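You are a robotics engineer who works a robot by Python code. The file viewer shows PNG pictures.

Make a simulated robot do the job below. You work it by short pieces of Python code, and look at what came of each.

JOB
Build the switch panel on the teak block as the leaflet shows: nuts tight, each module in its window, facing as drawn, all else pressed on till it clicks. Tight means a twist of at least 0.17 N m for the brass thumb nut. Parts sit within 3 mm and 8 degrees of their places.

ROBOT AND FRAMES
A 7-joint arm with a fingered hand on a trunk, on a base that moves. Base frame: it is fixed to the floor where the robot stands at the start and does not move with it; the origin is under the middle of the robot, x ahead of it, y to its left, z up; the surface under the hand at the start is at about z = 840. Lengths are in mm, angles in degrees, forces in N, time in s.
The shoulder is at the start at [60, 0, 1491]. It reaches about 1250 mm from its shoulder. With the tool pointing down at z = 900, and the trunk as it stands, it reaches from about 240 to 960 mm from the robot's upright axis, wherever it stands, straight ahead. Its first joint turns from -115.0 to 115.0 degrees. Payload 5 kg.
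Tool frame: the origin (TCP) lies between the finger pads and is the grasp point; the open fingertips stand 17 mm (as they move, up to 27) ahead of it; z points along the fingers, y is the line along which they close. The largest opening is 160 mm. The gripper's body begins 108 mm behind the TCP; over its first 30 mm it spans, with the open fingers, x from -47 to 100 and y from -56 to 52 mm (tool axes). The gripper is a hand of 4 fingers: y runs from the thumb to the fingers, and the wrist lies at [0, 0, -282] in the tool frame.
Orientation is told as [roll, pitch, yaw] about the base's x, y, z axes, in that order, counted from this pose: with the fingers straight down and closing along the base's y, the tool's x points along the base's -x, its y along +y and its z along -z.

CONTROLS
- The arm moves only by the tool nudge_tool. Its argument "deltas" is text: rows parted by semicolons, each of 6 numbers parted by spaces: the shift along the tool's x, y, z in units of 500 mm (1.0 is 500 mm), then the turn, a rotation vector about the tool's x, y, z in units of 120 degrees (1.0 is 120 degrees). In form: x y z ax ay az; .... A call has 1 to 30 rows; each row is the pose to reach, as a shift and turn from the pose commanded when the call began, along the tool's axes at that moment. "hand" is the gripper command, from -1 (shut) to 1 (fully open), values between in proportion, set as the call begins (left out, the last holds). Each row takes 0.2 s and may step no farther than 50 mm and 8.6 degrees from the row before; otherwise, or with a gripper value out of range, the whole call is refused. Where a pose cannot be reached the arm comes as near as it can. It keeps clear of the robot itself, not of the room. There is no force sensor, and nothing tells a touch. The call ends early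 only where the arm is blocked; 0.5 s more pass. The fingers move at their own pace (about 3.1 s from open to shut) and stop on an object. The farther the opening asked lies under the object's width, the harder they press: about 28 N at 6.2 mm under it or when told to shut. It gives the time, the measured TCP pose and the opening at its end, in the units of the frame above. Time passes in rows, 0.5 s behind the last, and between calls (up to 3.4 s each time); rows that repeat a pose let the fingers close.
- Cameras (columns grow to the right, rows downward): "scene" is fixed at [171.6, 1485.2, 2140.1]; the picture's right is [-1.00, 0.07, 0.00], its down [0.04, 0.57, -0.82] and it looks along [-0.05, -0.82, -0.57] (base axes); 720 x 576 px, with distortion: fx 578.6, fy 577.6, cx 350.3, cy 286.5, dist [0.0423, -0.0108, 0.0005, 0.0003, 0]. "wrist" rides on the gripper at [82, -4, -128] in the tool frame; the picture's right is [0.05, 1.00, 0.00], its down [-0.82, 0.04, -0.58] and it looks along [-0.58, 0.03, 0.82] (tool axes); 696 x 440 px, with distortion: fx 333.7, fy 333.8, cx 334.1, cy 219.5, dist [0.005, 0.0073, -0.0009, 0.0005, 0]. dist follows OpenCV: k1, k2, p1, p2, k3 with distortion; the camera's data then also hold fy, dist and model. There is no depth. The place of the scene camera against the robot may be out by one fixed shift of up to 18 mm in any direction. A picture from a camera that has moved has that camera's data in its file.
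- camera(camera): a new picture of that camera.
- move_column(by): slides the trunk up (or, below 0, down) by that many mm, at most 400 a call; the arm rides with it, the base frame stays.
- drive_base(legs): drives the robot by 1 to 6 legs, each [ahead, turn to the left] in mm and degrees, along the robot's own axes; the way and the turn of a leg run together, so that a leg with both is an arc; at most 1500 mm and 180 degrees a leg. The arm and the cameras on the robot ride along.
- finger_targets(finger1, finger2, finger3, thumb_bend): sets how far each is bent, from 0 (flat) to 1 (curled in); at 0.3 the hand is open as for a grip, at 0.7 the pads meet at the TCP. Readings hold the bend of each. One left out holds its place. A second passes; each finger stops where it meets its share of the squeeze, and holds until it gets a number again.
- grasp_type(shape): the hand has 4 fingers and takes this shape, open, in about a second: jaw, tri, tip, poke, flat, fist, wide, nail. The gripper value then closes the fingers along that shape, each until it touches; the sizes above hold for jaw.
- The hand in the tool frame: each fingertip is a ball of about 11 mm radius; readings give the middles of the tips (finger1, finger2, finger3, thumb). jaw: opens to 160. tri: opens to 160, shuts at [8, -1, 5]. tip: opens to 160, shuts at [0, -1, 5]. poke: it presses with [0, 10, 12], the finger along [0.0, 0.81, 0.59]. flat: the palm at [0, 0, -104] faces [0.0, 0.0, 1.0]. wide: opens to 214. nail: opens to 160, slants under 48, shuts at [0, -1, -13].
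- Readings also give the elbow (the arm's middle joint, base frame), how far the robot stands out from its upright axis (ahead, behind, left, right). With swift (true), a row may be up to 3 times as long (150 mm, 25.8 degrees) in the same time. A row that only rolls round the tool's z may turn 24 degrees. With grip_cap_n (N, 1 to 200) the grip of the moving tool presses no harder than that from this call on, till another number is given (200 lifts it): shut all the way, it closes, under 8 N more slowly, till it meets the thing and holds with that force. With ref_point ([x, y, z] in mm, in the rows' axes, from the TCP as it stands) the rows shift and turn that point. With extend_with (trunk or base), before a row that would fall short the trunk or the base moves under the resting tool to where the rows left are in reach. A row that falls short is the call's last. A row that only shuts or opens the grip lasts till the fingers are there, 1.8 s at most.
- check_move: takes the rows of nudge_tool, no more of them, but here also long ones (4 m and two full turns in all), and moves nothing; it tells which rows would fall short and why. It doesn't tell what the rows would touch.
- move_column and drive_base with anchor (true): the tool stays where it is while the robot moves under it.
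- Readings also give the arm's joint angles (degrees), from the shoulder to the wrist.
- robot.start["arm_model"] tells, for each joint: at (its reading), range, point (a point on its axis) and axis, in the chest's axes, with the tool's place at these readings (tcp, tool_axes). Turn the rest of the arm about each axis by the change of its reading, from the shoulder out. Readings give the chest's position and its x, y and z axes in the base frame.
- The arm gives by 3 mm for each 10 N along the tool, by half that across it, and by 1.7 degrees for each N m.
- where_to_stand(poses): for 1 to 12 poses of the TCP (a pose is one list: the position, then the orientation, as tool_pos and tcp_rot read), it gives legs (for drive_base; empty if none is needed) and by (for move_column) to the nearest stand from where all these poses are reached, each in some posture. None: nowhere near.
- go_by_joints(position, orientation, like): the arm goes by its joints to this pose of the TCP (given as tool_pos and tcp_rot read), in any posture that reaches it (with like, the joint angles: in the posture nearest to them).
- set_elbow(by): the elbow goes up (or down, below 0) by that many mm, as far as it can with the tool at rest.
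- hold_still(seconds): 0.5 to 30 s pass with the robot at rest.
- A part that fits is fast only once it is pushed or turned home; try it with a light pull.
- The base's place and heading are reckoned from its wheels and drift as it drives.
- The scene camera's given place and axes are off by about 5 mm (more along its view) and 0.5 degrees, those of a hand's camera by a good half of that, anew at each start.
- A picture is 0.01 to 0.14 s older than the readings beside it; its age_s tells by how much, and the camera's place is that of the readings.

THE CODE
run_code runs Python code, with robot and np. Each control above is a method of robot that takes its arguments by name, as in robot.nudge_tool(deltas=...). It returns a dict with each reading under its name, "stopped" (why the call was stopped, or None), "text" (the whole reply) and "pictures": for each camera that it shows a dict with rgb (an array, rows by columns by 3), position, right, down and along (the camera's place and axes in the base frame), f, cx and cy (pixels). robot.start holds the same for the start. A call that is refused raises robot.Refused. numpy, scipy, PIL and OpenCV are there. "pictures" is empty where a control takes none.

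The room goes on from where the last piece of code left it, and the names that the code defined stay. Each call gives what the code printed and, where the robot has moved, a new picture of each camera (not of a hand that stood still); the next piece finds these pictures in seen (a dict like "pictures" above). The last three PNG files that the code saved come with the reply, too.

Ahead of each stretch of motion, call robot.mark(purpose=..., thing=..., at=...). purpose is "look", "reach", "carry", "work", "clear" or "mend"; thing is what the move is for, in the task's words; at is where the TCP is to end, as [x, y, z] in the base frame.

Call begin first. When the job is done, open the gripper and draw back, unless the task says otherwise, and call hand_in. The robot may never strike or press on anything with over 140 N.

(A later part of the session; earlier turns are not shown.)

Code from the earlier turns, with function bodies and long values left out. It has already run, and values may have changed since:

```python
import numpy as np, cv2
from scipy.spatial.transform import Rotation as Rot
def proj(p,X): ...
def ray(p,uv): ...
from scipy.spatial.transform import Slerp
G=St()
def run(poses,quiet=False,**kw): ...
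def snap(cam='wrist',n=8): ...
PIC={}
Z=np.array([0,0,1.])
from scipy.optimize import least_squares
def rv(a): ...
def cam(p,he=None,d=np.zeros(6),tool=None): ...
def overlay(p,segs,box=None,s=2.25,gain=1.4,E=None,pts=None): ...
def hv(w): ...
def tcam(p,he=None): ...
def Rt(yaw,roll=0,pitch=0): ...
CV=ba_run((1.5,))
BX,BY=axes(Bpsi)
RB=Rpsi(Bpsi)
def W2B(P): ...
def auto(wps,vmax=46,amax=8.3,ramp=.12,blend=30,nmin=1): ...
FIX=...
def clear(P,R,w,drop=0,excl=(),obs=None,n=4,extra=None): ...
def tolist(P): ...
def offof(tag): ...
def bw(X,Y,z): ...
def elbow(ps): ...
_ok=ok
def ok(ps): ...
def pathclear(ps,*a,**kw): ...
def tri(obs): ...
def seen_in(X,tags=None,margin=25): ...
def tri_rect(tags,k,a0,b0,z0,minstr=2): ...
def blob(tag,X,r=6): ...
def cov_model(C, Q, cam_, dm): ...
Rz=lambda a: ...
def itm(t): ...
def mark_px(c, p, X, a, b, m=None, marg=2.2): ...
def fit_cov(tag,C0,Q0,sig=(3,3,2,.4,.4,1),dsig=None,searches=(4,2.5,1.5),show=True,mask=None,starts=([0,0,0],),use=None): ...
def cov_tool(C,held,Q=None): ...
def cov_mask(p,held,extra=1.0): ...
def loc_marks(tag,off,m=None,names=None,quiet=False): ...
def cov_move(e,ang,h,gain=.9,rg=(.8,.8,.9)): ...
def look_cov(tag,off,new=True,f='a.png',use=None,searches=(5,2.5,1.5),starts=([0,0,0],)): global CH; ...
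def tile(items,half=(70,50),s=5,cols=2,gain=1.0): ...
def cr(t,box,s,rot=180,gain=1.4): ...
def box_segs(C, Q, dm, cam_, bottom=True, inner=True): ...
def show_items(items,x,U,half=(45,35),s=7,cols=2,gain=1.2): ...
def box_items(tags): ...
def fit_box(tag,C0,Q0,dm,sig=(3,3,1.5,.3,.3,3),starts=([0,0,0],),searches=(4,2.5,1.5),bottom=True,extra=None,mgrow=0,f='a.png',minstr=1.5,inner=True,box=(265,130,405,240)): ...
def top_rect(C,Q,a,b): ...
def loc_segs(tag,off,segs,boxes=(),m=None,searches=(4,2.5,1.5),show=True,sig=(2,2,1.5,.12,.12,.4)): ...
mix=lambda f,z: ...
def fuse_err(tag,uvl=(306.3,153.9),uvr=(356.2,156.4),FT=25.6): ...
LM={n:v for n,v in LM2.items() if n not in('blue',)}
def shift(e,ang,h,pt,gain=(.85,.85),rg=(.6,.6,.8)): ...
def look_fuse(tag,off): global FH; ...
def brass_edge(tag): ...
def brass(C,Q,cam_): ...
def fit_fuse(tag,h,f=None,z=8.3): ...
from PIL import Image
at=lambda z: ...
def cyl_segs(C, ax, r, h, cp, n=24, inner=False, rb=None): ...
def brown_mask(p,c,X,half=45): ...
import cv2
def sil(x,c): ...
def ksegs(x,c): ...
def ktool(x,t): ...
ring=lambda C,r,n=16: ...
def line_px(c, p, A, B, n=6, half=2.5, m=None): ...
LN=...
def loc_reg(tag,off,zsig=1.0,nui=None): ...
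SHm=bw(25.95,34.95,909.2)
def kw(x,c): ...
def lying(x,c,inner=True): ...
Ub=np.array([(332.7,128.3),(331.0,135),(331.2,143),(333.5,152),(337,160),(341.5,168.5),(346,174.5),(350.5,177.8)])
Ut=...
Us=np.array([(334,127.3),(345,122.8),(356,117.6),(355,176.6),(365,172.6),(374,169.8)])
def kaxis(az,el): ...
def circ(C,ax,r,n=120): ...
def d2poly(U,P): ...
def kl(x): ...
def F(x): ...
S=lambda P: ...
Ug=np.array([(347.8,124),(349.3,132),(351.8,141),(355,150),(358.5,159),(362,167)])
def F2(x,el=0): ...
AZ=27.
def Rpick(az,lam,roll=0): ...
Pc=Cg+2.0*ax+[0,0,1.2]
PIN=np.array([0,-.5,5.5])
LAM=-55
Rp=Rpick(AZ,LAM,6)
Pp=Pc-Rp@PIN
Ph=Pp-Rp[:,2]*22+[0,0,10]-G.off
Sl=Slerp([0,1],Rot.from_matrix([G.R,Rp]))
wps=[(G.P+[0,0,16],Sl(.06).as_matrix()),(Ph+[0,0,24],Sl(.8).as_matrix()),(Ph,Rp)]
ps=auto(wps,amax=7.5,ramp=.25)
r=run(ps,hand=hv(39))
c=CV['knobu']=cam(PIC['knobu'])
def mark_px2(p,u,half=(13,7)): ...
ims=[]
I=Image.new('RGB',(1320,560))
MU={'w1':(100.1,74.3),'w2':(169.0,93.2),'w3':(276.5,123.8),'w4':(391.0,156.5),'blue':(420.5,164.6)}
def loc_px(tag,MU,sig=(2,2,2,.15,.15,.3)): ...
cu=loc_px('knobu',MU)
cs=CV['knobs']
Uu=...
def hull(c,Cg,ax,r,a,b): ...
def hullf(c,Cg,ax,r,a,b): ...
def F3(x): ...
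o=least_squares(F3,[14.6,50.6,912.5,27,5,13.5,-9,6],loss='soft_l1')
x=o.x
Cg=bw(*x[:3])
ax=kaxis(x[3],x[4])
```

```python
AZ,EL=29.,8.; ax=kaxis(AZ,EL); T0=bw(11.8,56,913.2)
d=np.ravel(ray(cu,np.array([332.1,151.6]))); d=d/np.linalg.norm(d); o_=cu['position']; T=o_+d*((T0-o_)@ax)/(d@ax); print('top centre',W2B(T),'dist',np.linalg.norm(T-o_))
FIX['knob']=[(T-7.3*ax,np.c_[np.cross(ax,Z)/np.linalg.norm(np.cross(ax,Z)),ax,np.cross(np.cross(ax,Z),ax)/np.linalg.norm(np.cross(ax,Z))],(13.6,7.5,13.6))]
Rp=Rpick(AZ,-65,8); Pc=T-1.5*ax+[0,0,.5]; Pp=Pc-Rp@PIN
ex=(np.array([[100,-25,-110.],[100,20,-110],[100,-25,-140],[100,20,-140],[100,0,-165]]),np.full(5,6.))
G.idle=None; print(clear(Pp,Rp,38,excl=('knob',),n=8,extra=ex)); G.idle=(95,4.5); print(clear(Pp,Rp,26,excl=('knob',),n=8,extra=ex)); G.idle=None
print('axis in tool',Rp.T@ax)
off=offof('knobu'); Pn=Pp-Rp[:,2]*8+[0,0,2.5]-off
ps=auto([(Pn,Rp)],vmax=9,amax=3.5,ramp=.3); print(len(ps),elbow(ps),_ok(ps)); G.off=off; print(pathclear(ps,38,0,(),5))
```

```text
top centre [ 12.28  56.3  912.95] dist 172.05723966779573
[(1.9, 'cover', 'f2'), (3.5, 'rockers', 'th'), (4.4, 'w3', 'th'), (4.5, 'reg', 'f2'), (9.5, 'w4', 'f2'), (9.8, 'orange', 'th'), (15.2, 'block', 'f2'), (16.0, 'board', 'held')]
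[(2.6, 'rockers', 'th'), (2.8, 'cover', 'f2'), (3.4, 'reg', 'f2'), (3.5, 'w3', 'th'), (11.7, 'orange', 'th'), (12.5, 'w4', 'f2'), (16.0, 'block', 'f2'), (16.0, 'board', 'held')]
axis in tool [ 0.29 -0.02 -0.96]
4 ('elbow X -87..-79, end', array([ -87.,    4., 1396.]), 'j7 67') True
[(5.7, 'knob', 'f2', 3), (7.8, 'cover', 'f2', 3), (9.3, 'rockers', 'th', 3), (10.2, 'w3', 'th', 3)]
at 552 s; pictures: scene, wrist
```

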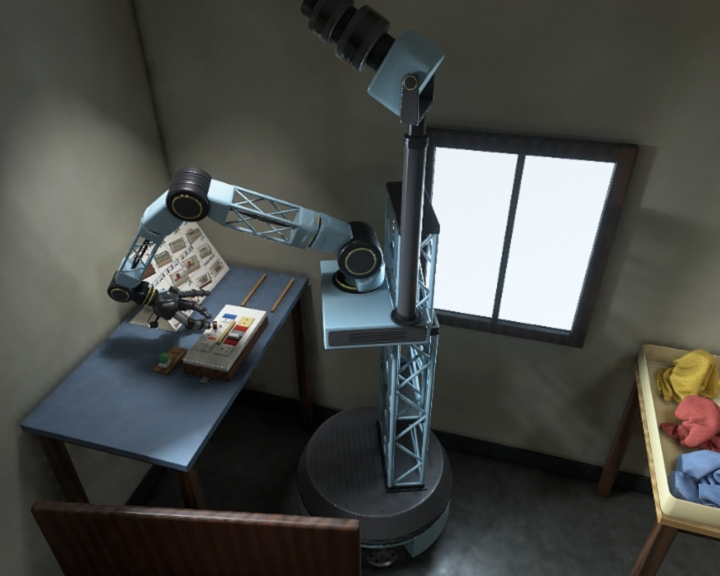

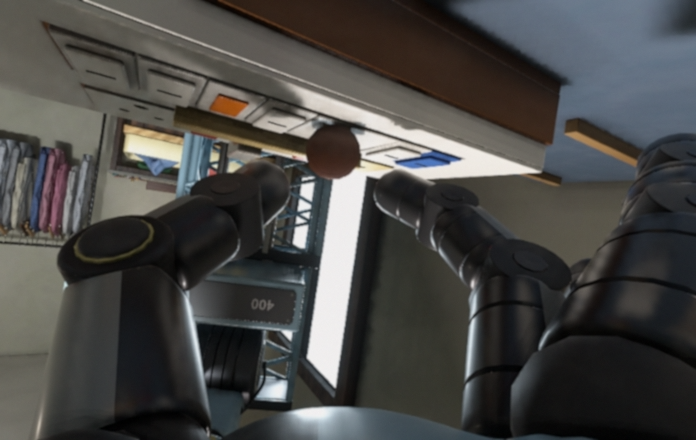

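```python
Rp=Rpick(AZ,-65,7.3); Pp=Pc-Rp@PIN; off=np.array([.2,0,2.0]); Pn=Pp-Rp[:,2]*4+[0,0,2.]-off
ps=auto([(Pn,Rp)],vmax=9,amax=3.2,ramp=.3); print(len(ps))
r=run(ps); print(r['fingertips'],r['joint angles'])
PIC['knobv']=snap('wrist',24); p=PIC['knobv']; c=CV['knobv']=cam(p,None,np.array([.69,.07,-1.2,0,0,-.1])); print(offof('knobv')); Pt,Rl=c['T']; print('T in tool',Rl.T@(T-Pt),'want',Rp.T@(T-Pp))
overlay(c,sum([S(circ(T+ax*s,ax,13.6,36)) for s in(0,-14.5)],[])+top_rect(bw(.93,.67,895.8),RB,151.5,78),(270,120,400,230),10,2.).save('a.png')
```

```text
5
t=553.2 pos [553.4, -94.5, 919.4] rot [-17.1, -63.8, -156.8] w 37.1 err [-0.3  1.5  2.2] aerr [ 0.2 -0.2 -0.3] stopped None
[[29.5, 124.7, -14.7], [0.2, 29.6, 7.5], [-30.0, 125.0, -14.9], [0.2, -32.9, 3.5]] [-3.6, 66.9, -14.0, 82.2, -0.4, 95.8, 67.3]
[-0.1   2.3   1.29]
T in tool [1.75 2.02 8.71] want [ 0.89 -0.46  4.28]
at 553 s; pictures: scene, wrist, a.png
```

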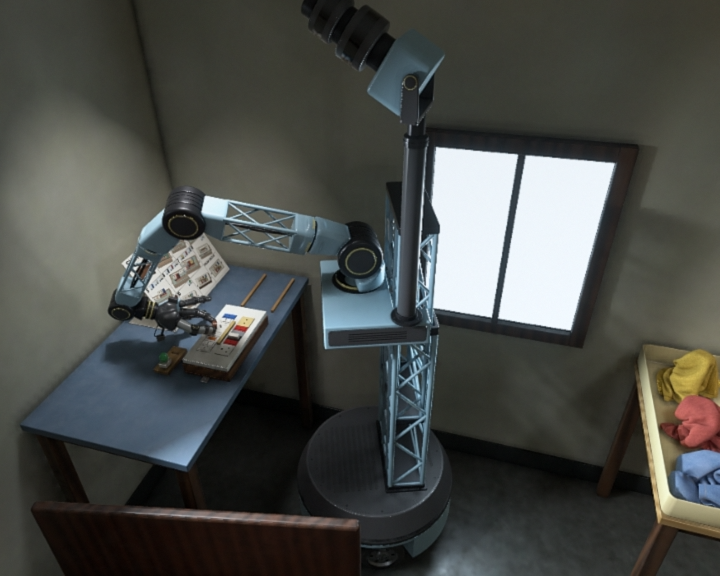

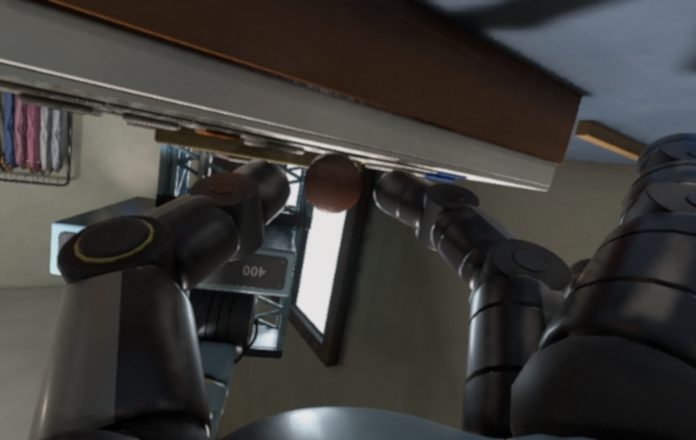

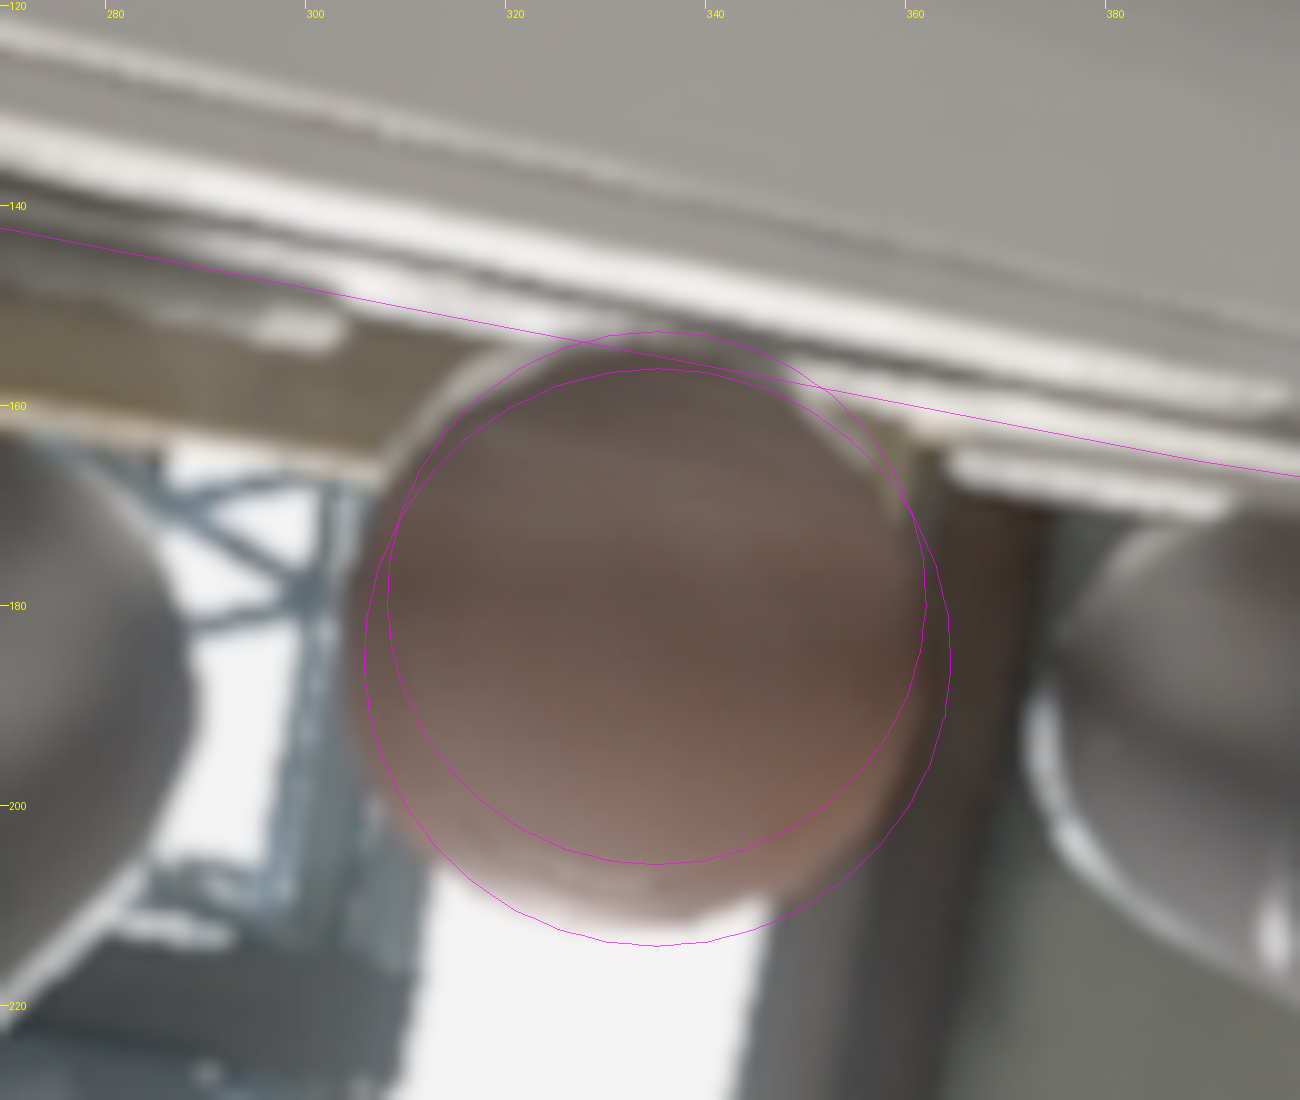

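```python
Pn=G.P+G.R@np.array([1.2,.9,4.6]); P0=G.P.copy(); print(Pn-P0)
r=run([(P0+(Pn-P0)*f,G.R) for f in(.6,1)]); print(r['fingertips'])
PIC['knobw']=snap('wrist',24); p=PIC['knobw']; c=CV['knobw']=cam(p,None,np.array([.69,.07,-1.2,0,0,-.1])); print(offof('knobw')); Pt,Rl=c['T']; print('T in tool',Rl.T@(T-Pt),'want',Rp.T@(T-Pp))
t=tcam(p); Tw=Rp.T@(T-Pp); aw=Rp.T@ax
overlay(t,sum([S(circ(Tw+aw*s,aw,13.6,36)) for s in(0,-14.5)],[]),(270,130,400,240),10,2.).save('a.png')
```

```text
[-3.56 -1.01 -3.12]
t=554.0 pos [549.5, -95.7, 914.8] rot [-16.9, -63.7, -156.9] w 37.1 err [-0.7  1.3  0.8] aerr [ 0.1 -0.3 -0.2] stopped None
[[29.5, 124.7, -14.7], [0.2, 29.6, 7.5], [-30.0, 125.0, -14.9], [0.2, -32.9, 3.5]]
[0.63 3.2  1.45]
T in tool [0.25 1.91 4.9 ] want [ 0.89 -0.46  4.28]
at 554 s; pictures: scene, wrist, a.png
```

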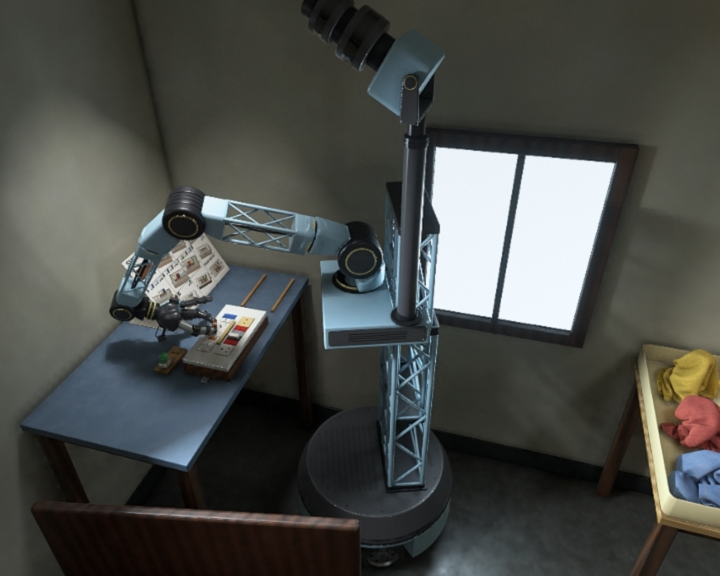

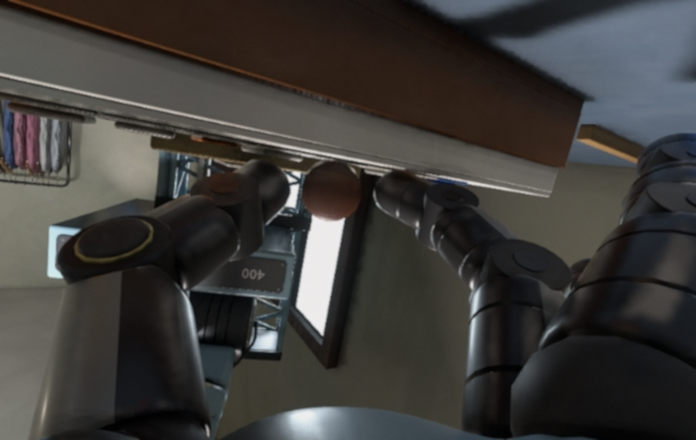

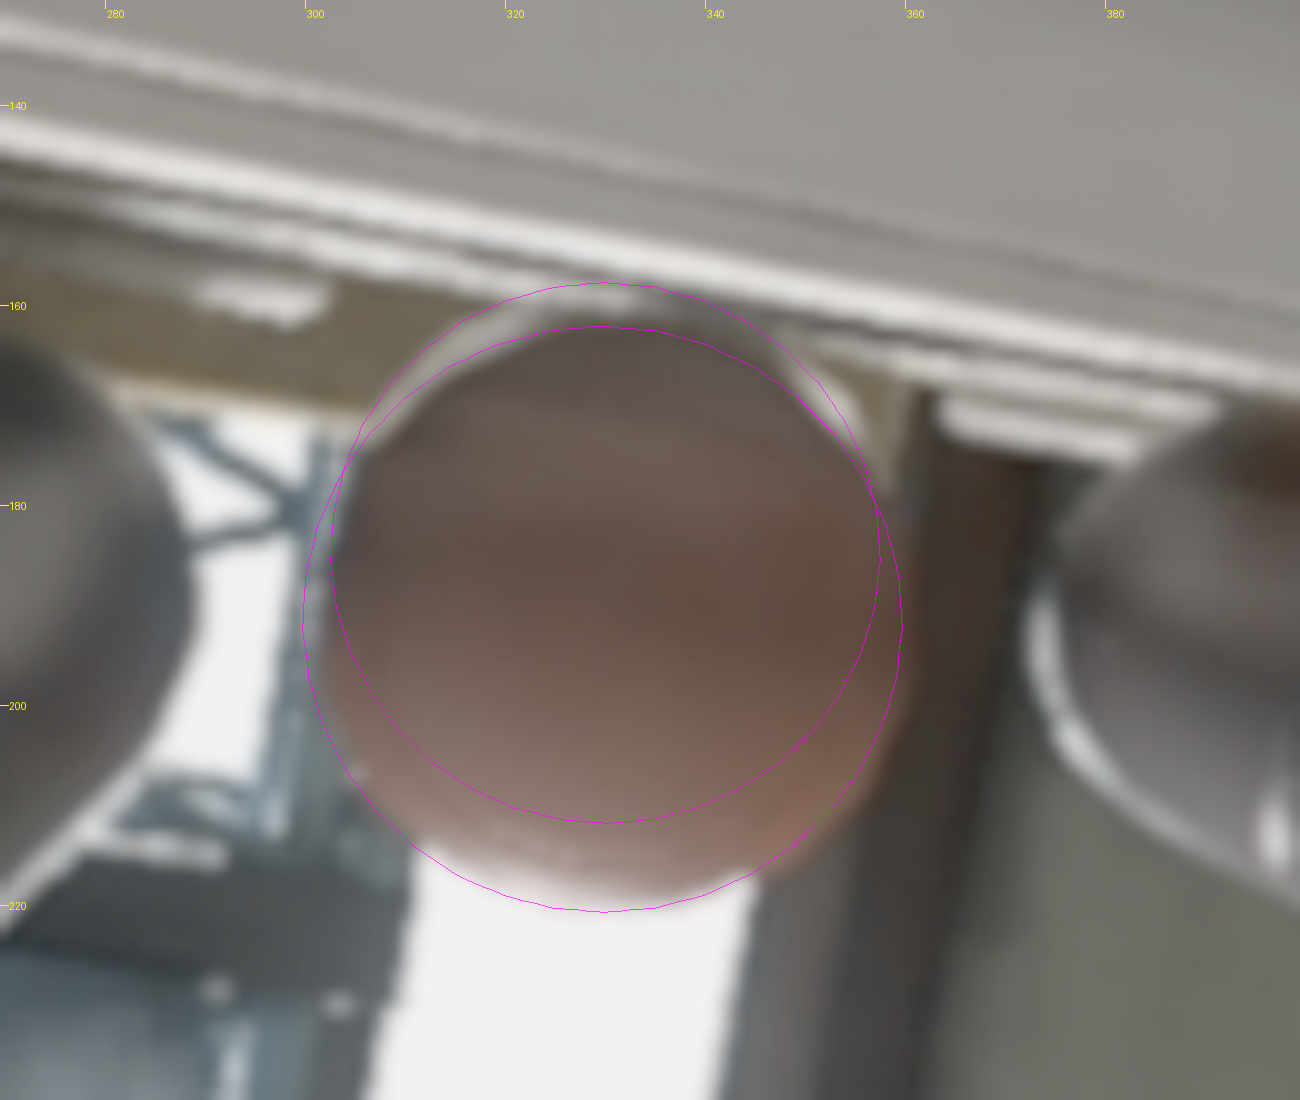

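```python
r=run([(G.P,G.R)]*2,hand=-1,grip_cap_n=7); print(r['fingertips'])
PIC['knobx']=snap('wrist',24); t=tcam(PIC['knobx'])
overlay(t,sum([S(circ(Tw+aw*s,aw,13.6,36)) for s in(0,-14.5)],[]),(270,130,400,240),10,2.).save('a.png')
```

```text
t=555.7 pos [549.6, -96.3, 915.6] rot [-16.9, -63.7, -156.9] w 21.4 err [-0.6  0.7  1.6] aerr [ 0.1 -0.3 -0.2] stopped None
[[30.0, 107.7, -2.7], [-0.3, 22.5, 6.3], [-30.1, 108.2, -3.1], [-0.3, -22.3, 3.7]]
at 556 s; pictures: scene, wrist, a.png
```

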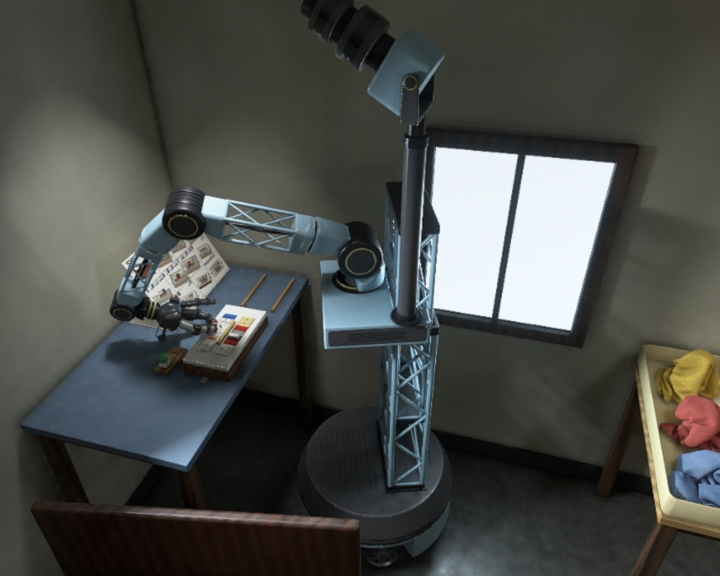

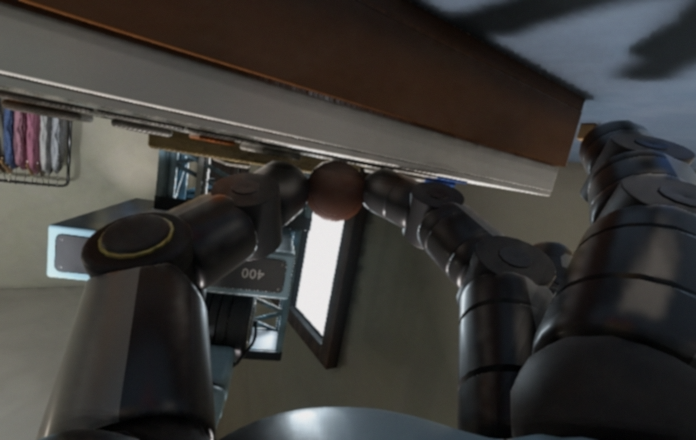

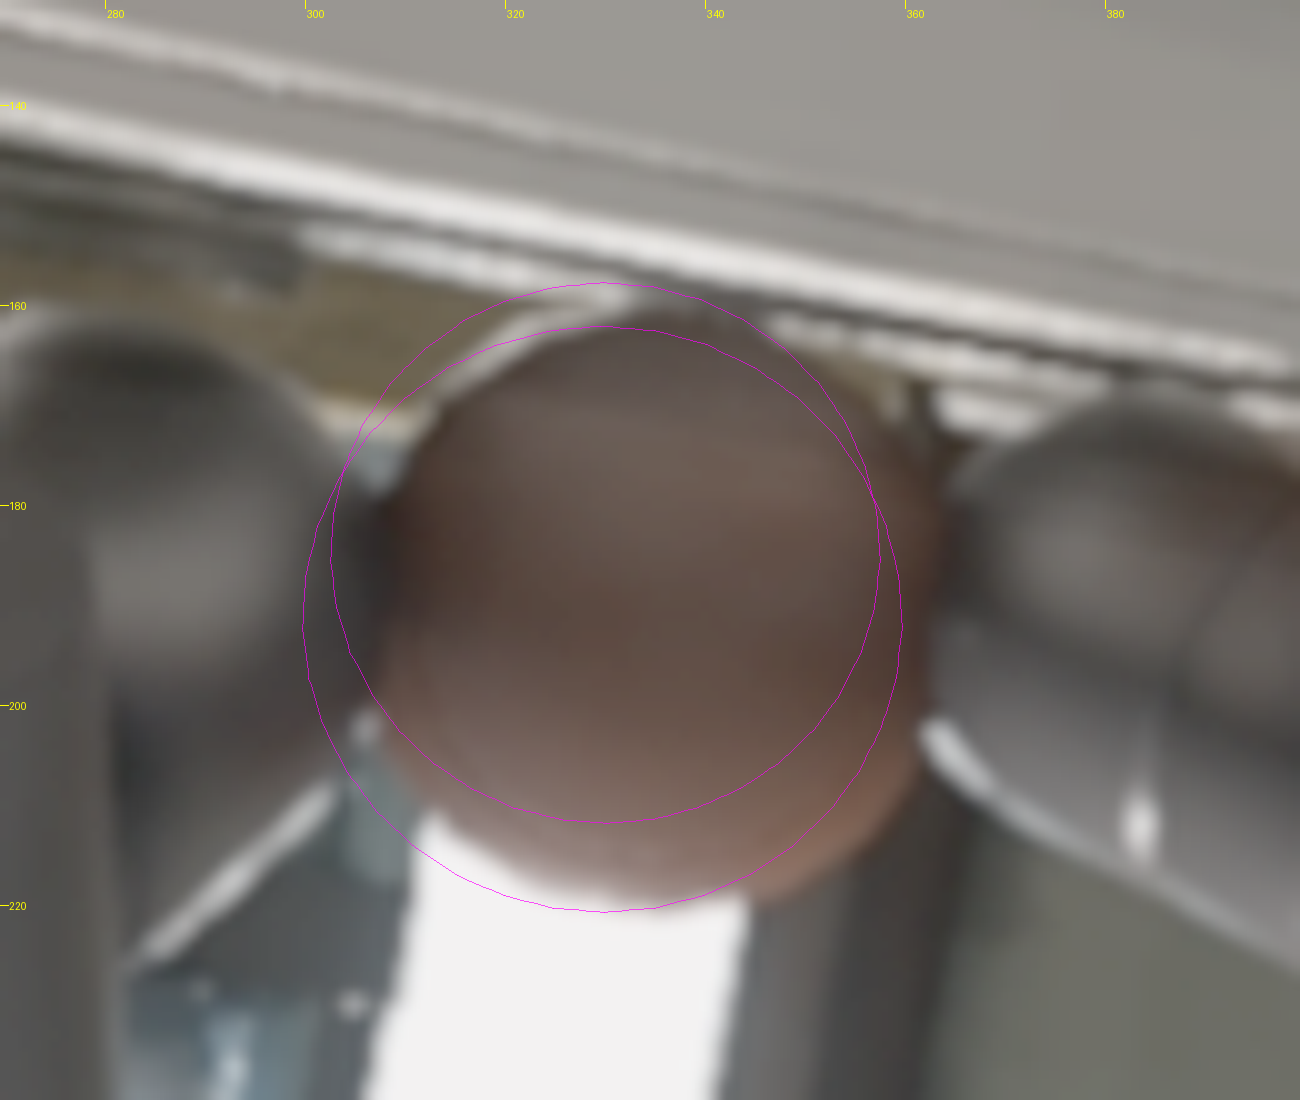

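```python
P0=G.P.copy(); r=run([(P0+[0,0,z]+ax*[1,1,0]*z*.15,G.R) for z in (0,2,7,15,24)],grip_cap_n=12); print(r['fingertips'])
PIC['knoby']=snap('wrist',24); t=tcam(PIC['knoby'])
overlay(t,sum([S(circ(Tw+[0,2.5,0]+aw*s,aw,13.6,36)) for s in(0,-14.5)],[]),(270,130,400,240),10,2.).save('a.png')
```

```text
t=557.1 pos [553.0, -96.1, 940.3] rot [-16.8, -63.6, -157.0] w 22.4 err [-0.7  0.4  2.3] aerr [ 0.1 -0.4 -0.2] stopped None
[[30.2, 94.4, 3.7], [-0.3, 22.5, 6.3], [-30.2, 93.7, 5.0], [-0.8, -21.9, 3.6]]
at 557 s; pictures: scene, wrist, a.png
```

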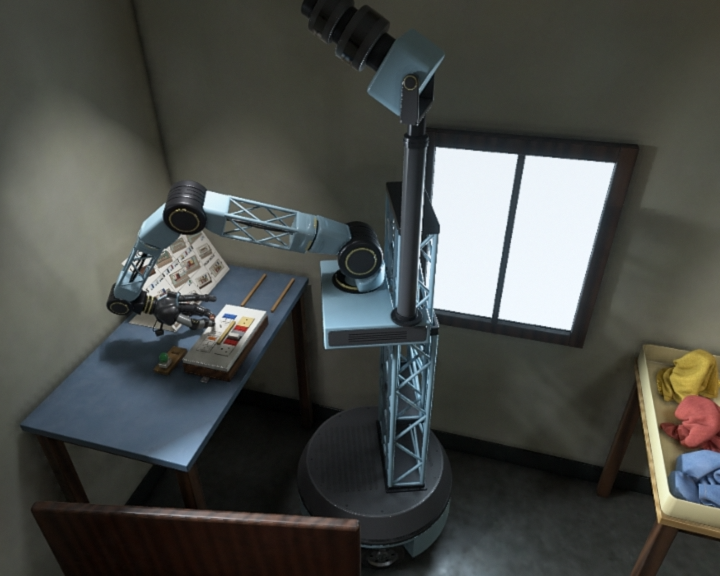

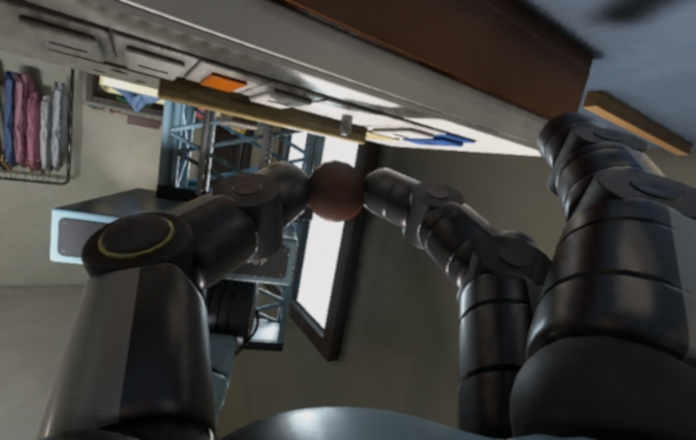

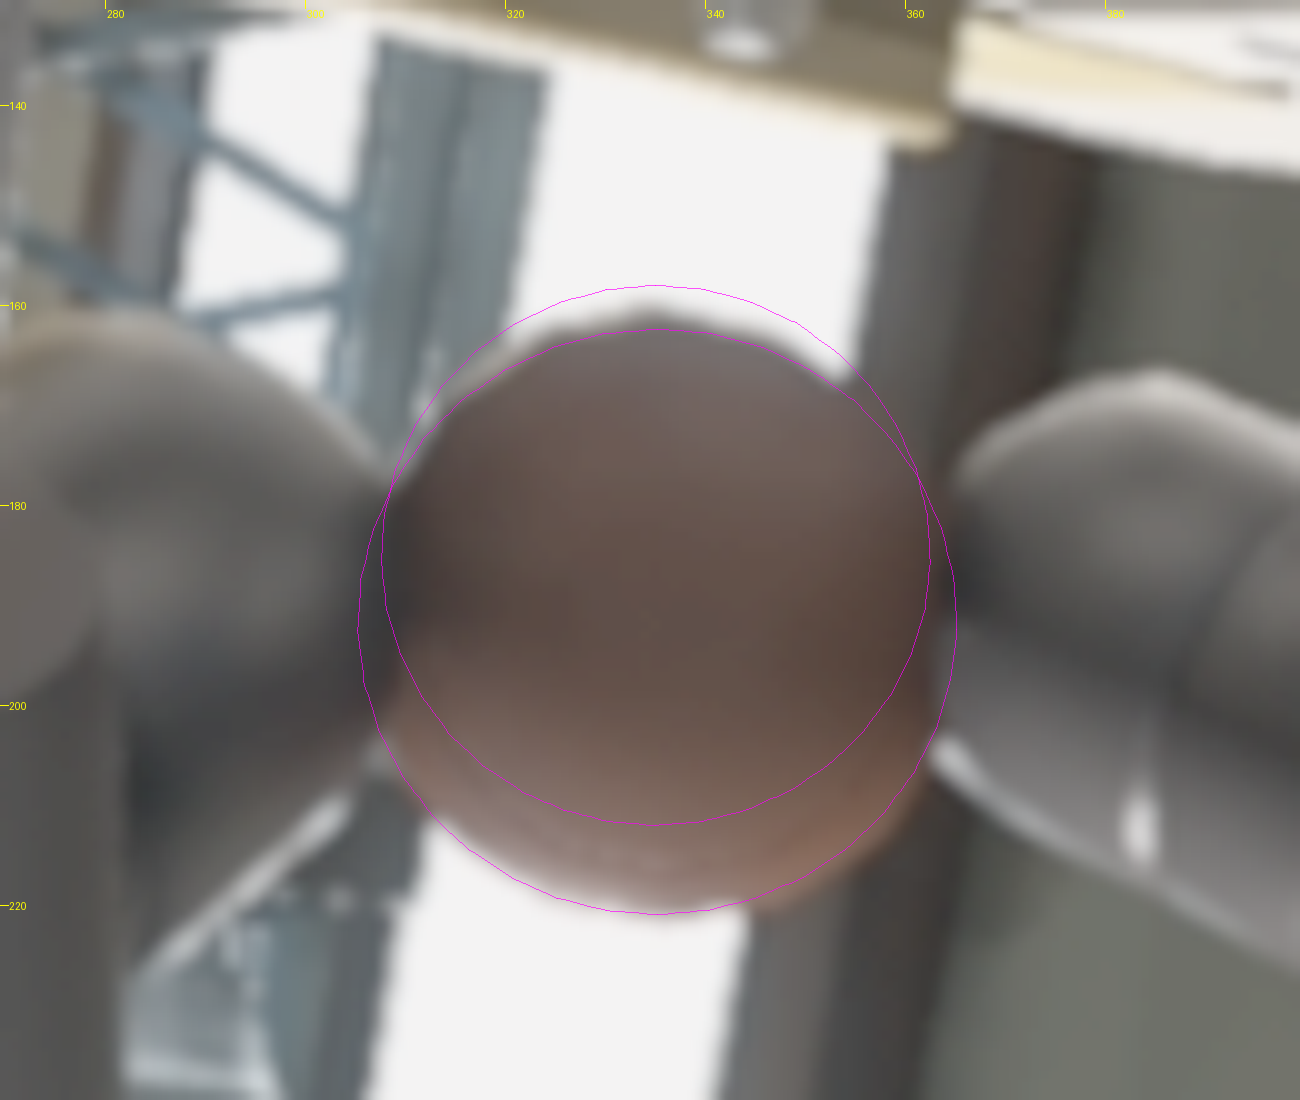

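```python
p=PIC['knoby']; c=CV['knoby']=cam(p,None,np.array([.69,.07,-1.2,0,0,-.1]))
u=np.ravel(proj(c,SHm-[0,0,5])); print(u,np.linalg.norm(c['position']-SHm),W2B(c['position']))
overlay(c,[],(322,105,368,145),28,1.5).save('a.png')
overlay(c,ring(SHm,2.8)+ring(SHm-[0,0,10.7],2.8)+[LN[k] for k in ('near','right','left')]+[(LM[n][0]-4.6*BX,LM[n][0]+4.6*BX) for n in('w3','w4')],(270,80,420,160),9,1.5).save('b.png')
```

```text
[345.9  124.69] 180.97655031148938 [-67.9  188.88 924.98]
at 557 s; pictures: a.png, b.png
```

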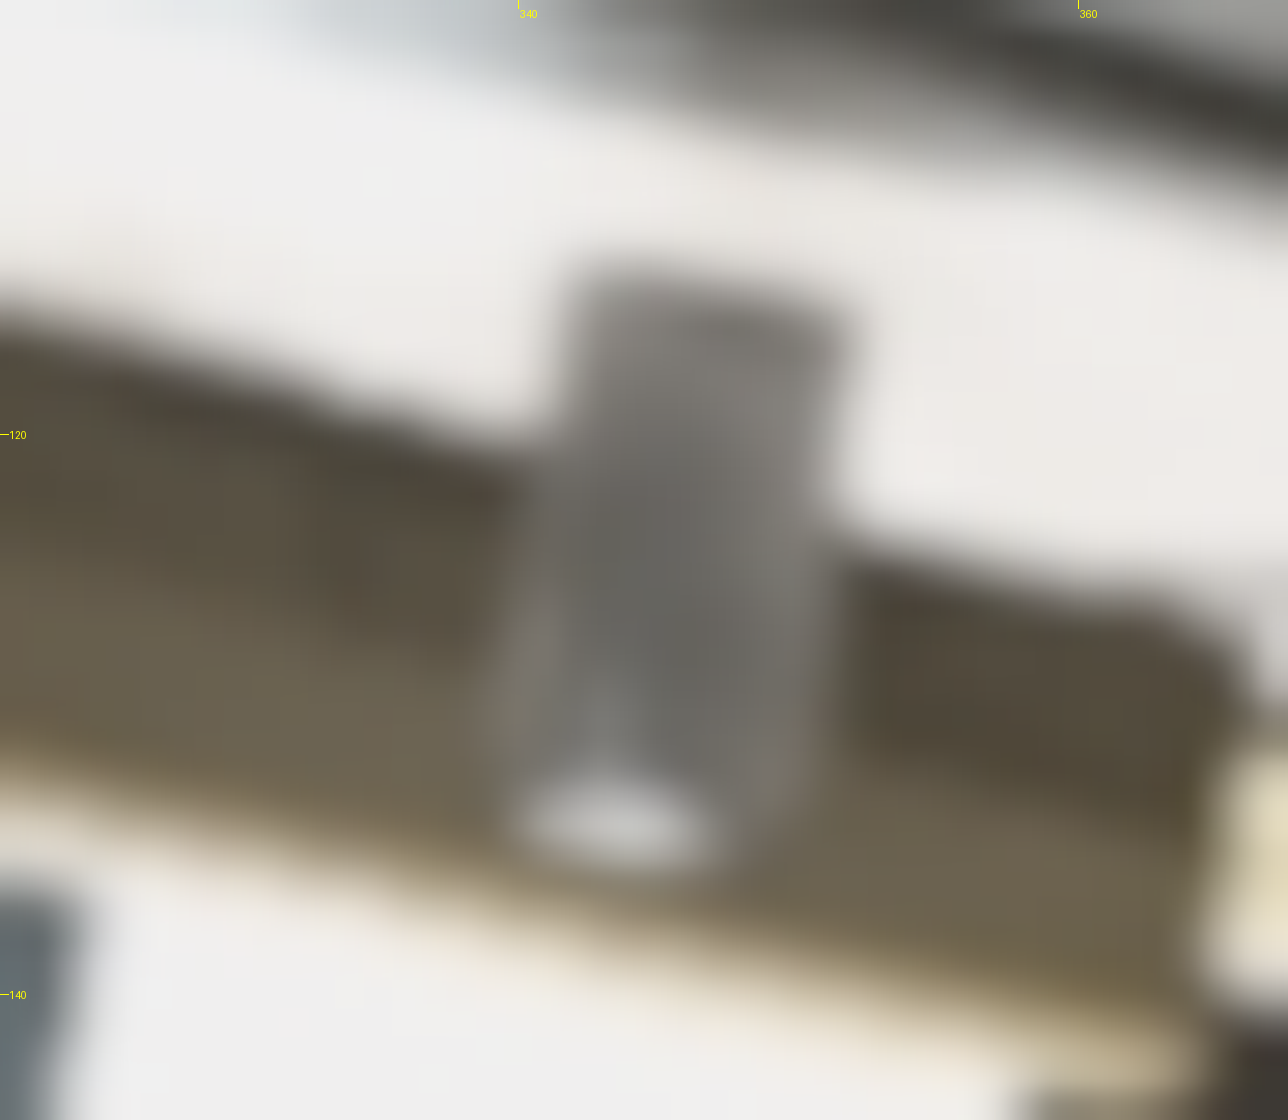

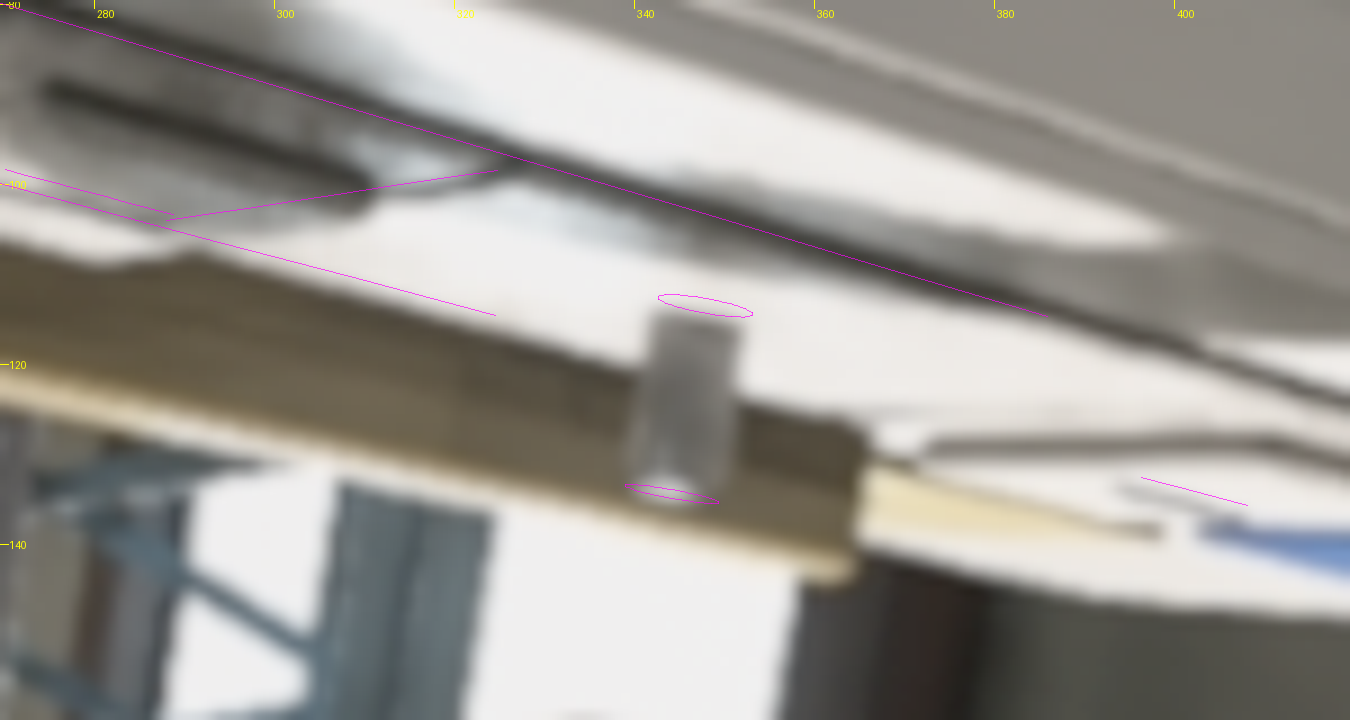

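```python
SHm=bw(26.0,35.1,908.7)
TT=Tw+np.array([0,2.8,0]); TILT=19.; AW=rv([0,-TILT,0])@np.array([0,0,-1.]); print(AW)
KB=TT-14.8*AW
del FIX['knob']; G.idle=(95,4.5); G.off=np.array([-1.2,.8,2.5])
for yaw in(-54,-58,-62,-66):
    Ri=Rt(yaw,0,TILT); print(yaw,np.round(Ri@AW,3),clear(SHm*[1,1,0]+[0,0,899]-Ri@KB,Ri,25,excl=('shaft',),n=4))
Ri=Rt(-58,0,TILT); Ph=SHm+[0,0,14]-Ri@KB-G.off
Sl=Slerp([0,1],Rot.from_matrix([G.R,Ri])); Pm=(G.P+Ph)/2+[0,0,28]
wps=[(G.P*.7+Ph*.3+[0,0,22],Sl(.25).as_matrix()),(G.P*.2+Ph*.8+[0,0,18],Sl(.8).as_matrix()),(Ph,Ri)]
ps=auto(wps,amax=7.5,ramp=.2); print(len(ps)); print(ok(ps)); print(pathclear(ps,25,0,(),5,(np.array([TT-7.4*AW]),np.array([15.5]))))
```

```text
[ 0.33  0.   -0.95]
-54 [0. 0. 1.] [(-0.3, 'rockers', 'th'), (0.5, 'w4', 'th'), (2.6, 'cover', 'th'), (2.9, 'reg', 'th')]
-58 [ 0. -0.  1.] [(0.2, 'rockers', 'th'), (0.9, 'w4', 'th'), (1.2, 'cover', 'th'), (2.9, 'reg', 'th')]
-62 [ 0. -0.  1.] [(-0.1, 'cover', 'th'), (0.8, 'rockers', 'th'), (1.5, 'w4', 'th'), (2.9, 'reg', 'th')]
-66 [-0.  0.  1.] [(-1.3, 'cover', 'th'), (1.7, 'rockers', 'th'), (2.3, 'w4', 'th'), (2.9, 'reg', 'th')]
20
('elbow X -89..208, end', array([ 208., -100., 1599.]), 'j7 -43')
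True
[(5.0, 'shaft', 'held', 19), (17.2, 'reg', 'held', 19), (18.8, 'cover', 'held', 19), (22.9, 'rockers', 'th', 19), (35.9, 'block', 'idle', 3)]
at 557 s; pictures: scene, wrist
```

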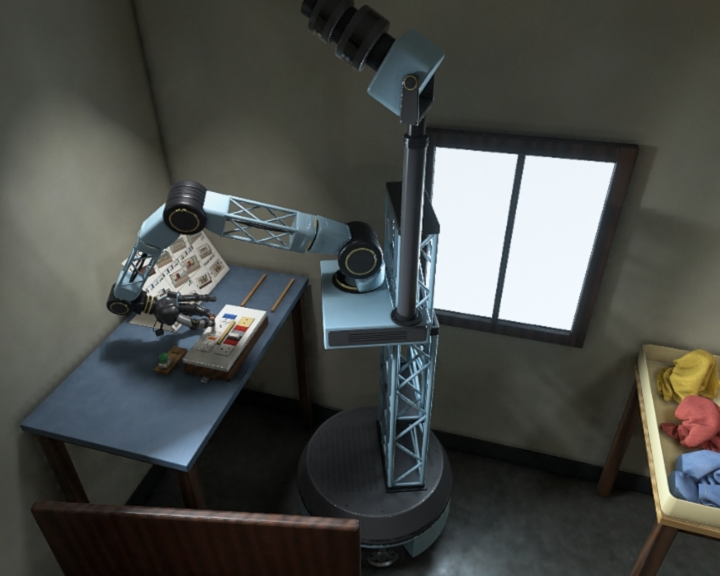

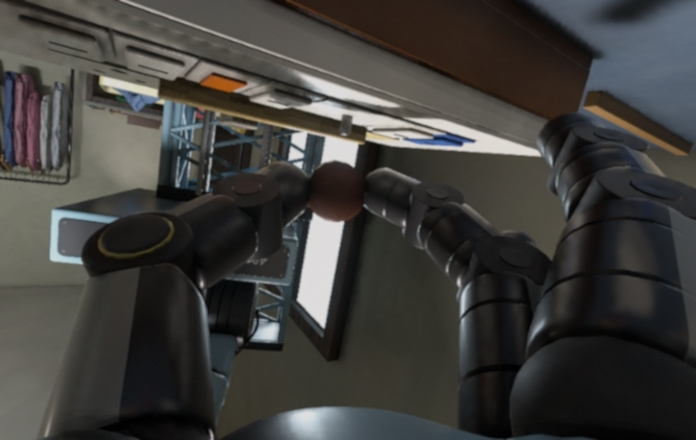

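```python
Ri=Rt(-61,0,TILT); Ph=SHm+[0,0,14]-Ri@KB-G.off
Sl=Slerp([0,1],Rot.from_matrix([G.R,Ri]))
wps=[(G.P*.7+Ph*.3+[0,0,22],Sl(.25).as_matrix()),(G.P*.2+Ph*.8+[0,0,18],Sl(.8).as_matrix()),(Ph,Ri)]
ps=auto(wps,amax=7.5,ramp=.2); assert ok(ps)
robot.mark(purpose='mend',thing='brown knob',at=tolist(SHm*[1,1,0]+[0,0,899]-Ri@KB))
r=run(ps); print(r['fingertips'],r['joint angles'])
PIC['knb1']=snap('wrist',32); p=PIC['knb1']; c=CV['knb1']=cam(p,None,np.array([-.3,.5,.5,0,0,0])); print(offof('knb1')); t=tcam(p)
overlay(c,[LN[k] for k in LN]+[(LM[n][0]-4.6*BX,LM[n][0]+4.6*BX) for n in('w2','w3','w4','blue','red1','red2')],(0,0,696,440),2,1.5).save('b.png')
overlay(t,sum([S(circ(TT+AW*s,AW,13.6,36)) for s in(0,-14.8)],[]),(290,145,380,235),14,2.4).save('a.png')
```

```text
('elbow X -89..210, end', array([ 210., -102., 1600.]), 'j7 -41')
t=561.6 pos [521.6, -102.9, 940.2] rot [0.1, 19.1, -60.9] w 22.3 err [-0.7  2.2  1.4] aerr [ 0.1 -0.   0.1] stopped None
[[30.2, 94.4, 3.7], [-0.3, 22.5, 6.3], [-30.2, 93.7, 5.0], [-0.8, -21.9, 3.6]] [42.9, 39.8, 27.6, 122.1, -7.6, 36.3, -41.2]
[-1.46  0.75  3.37]
at 562 s; pictures: scene, wrist, b.png, a.png
```

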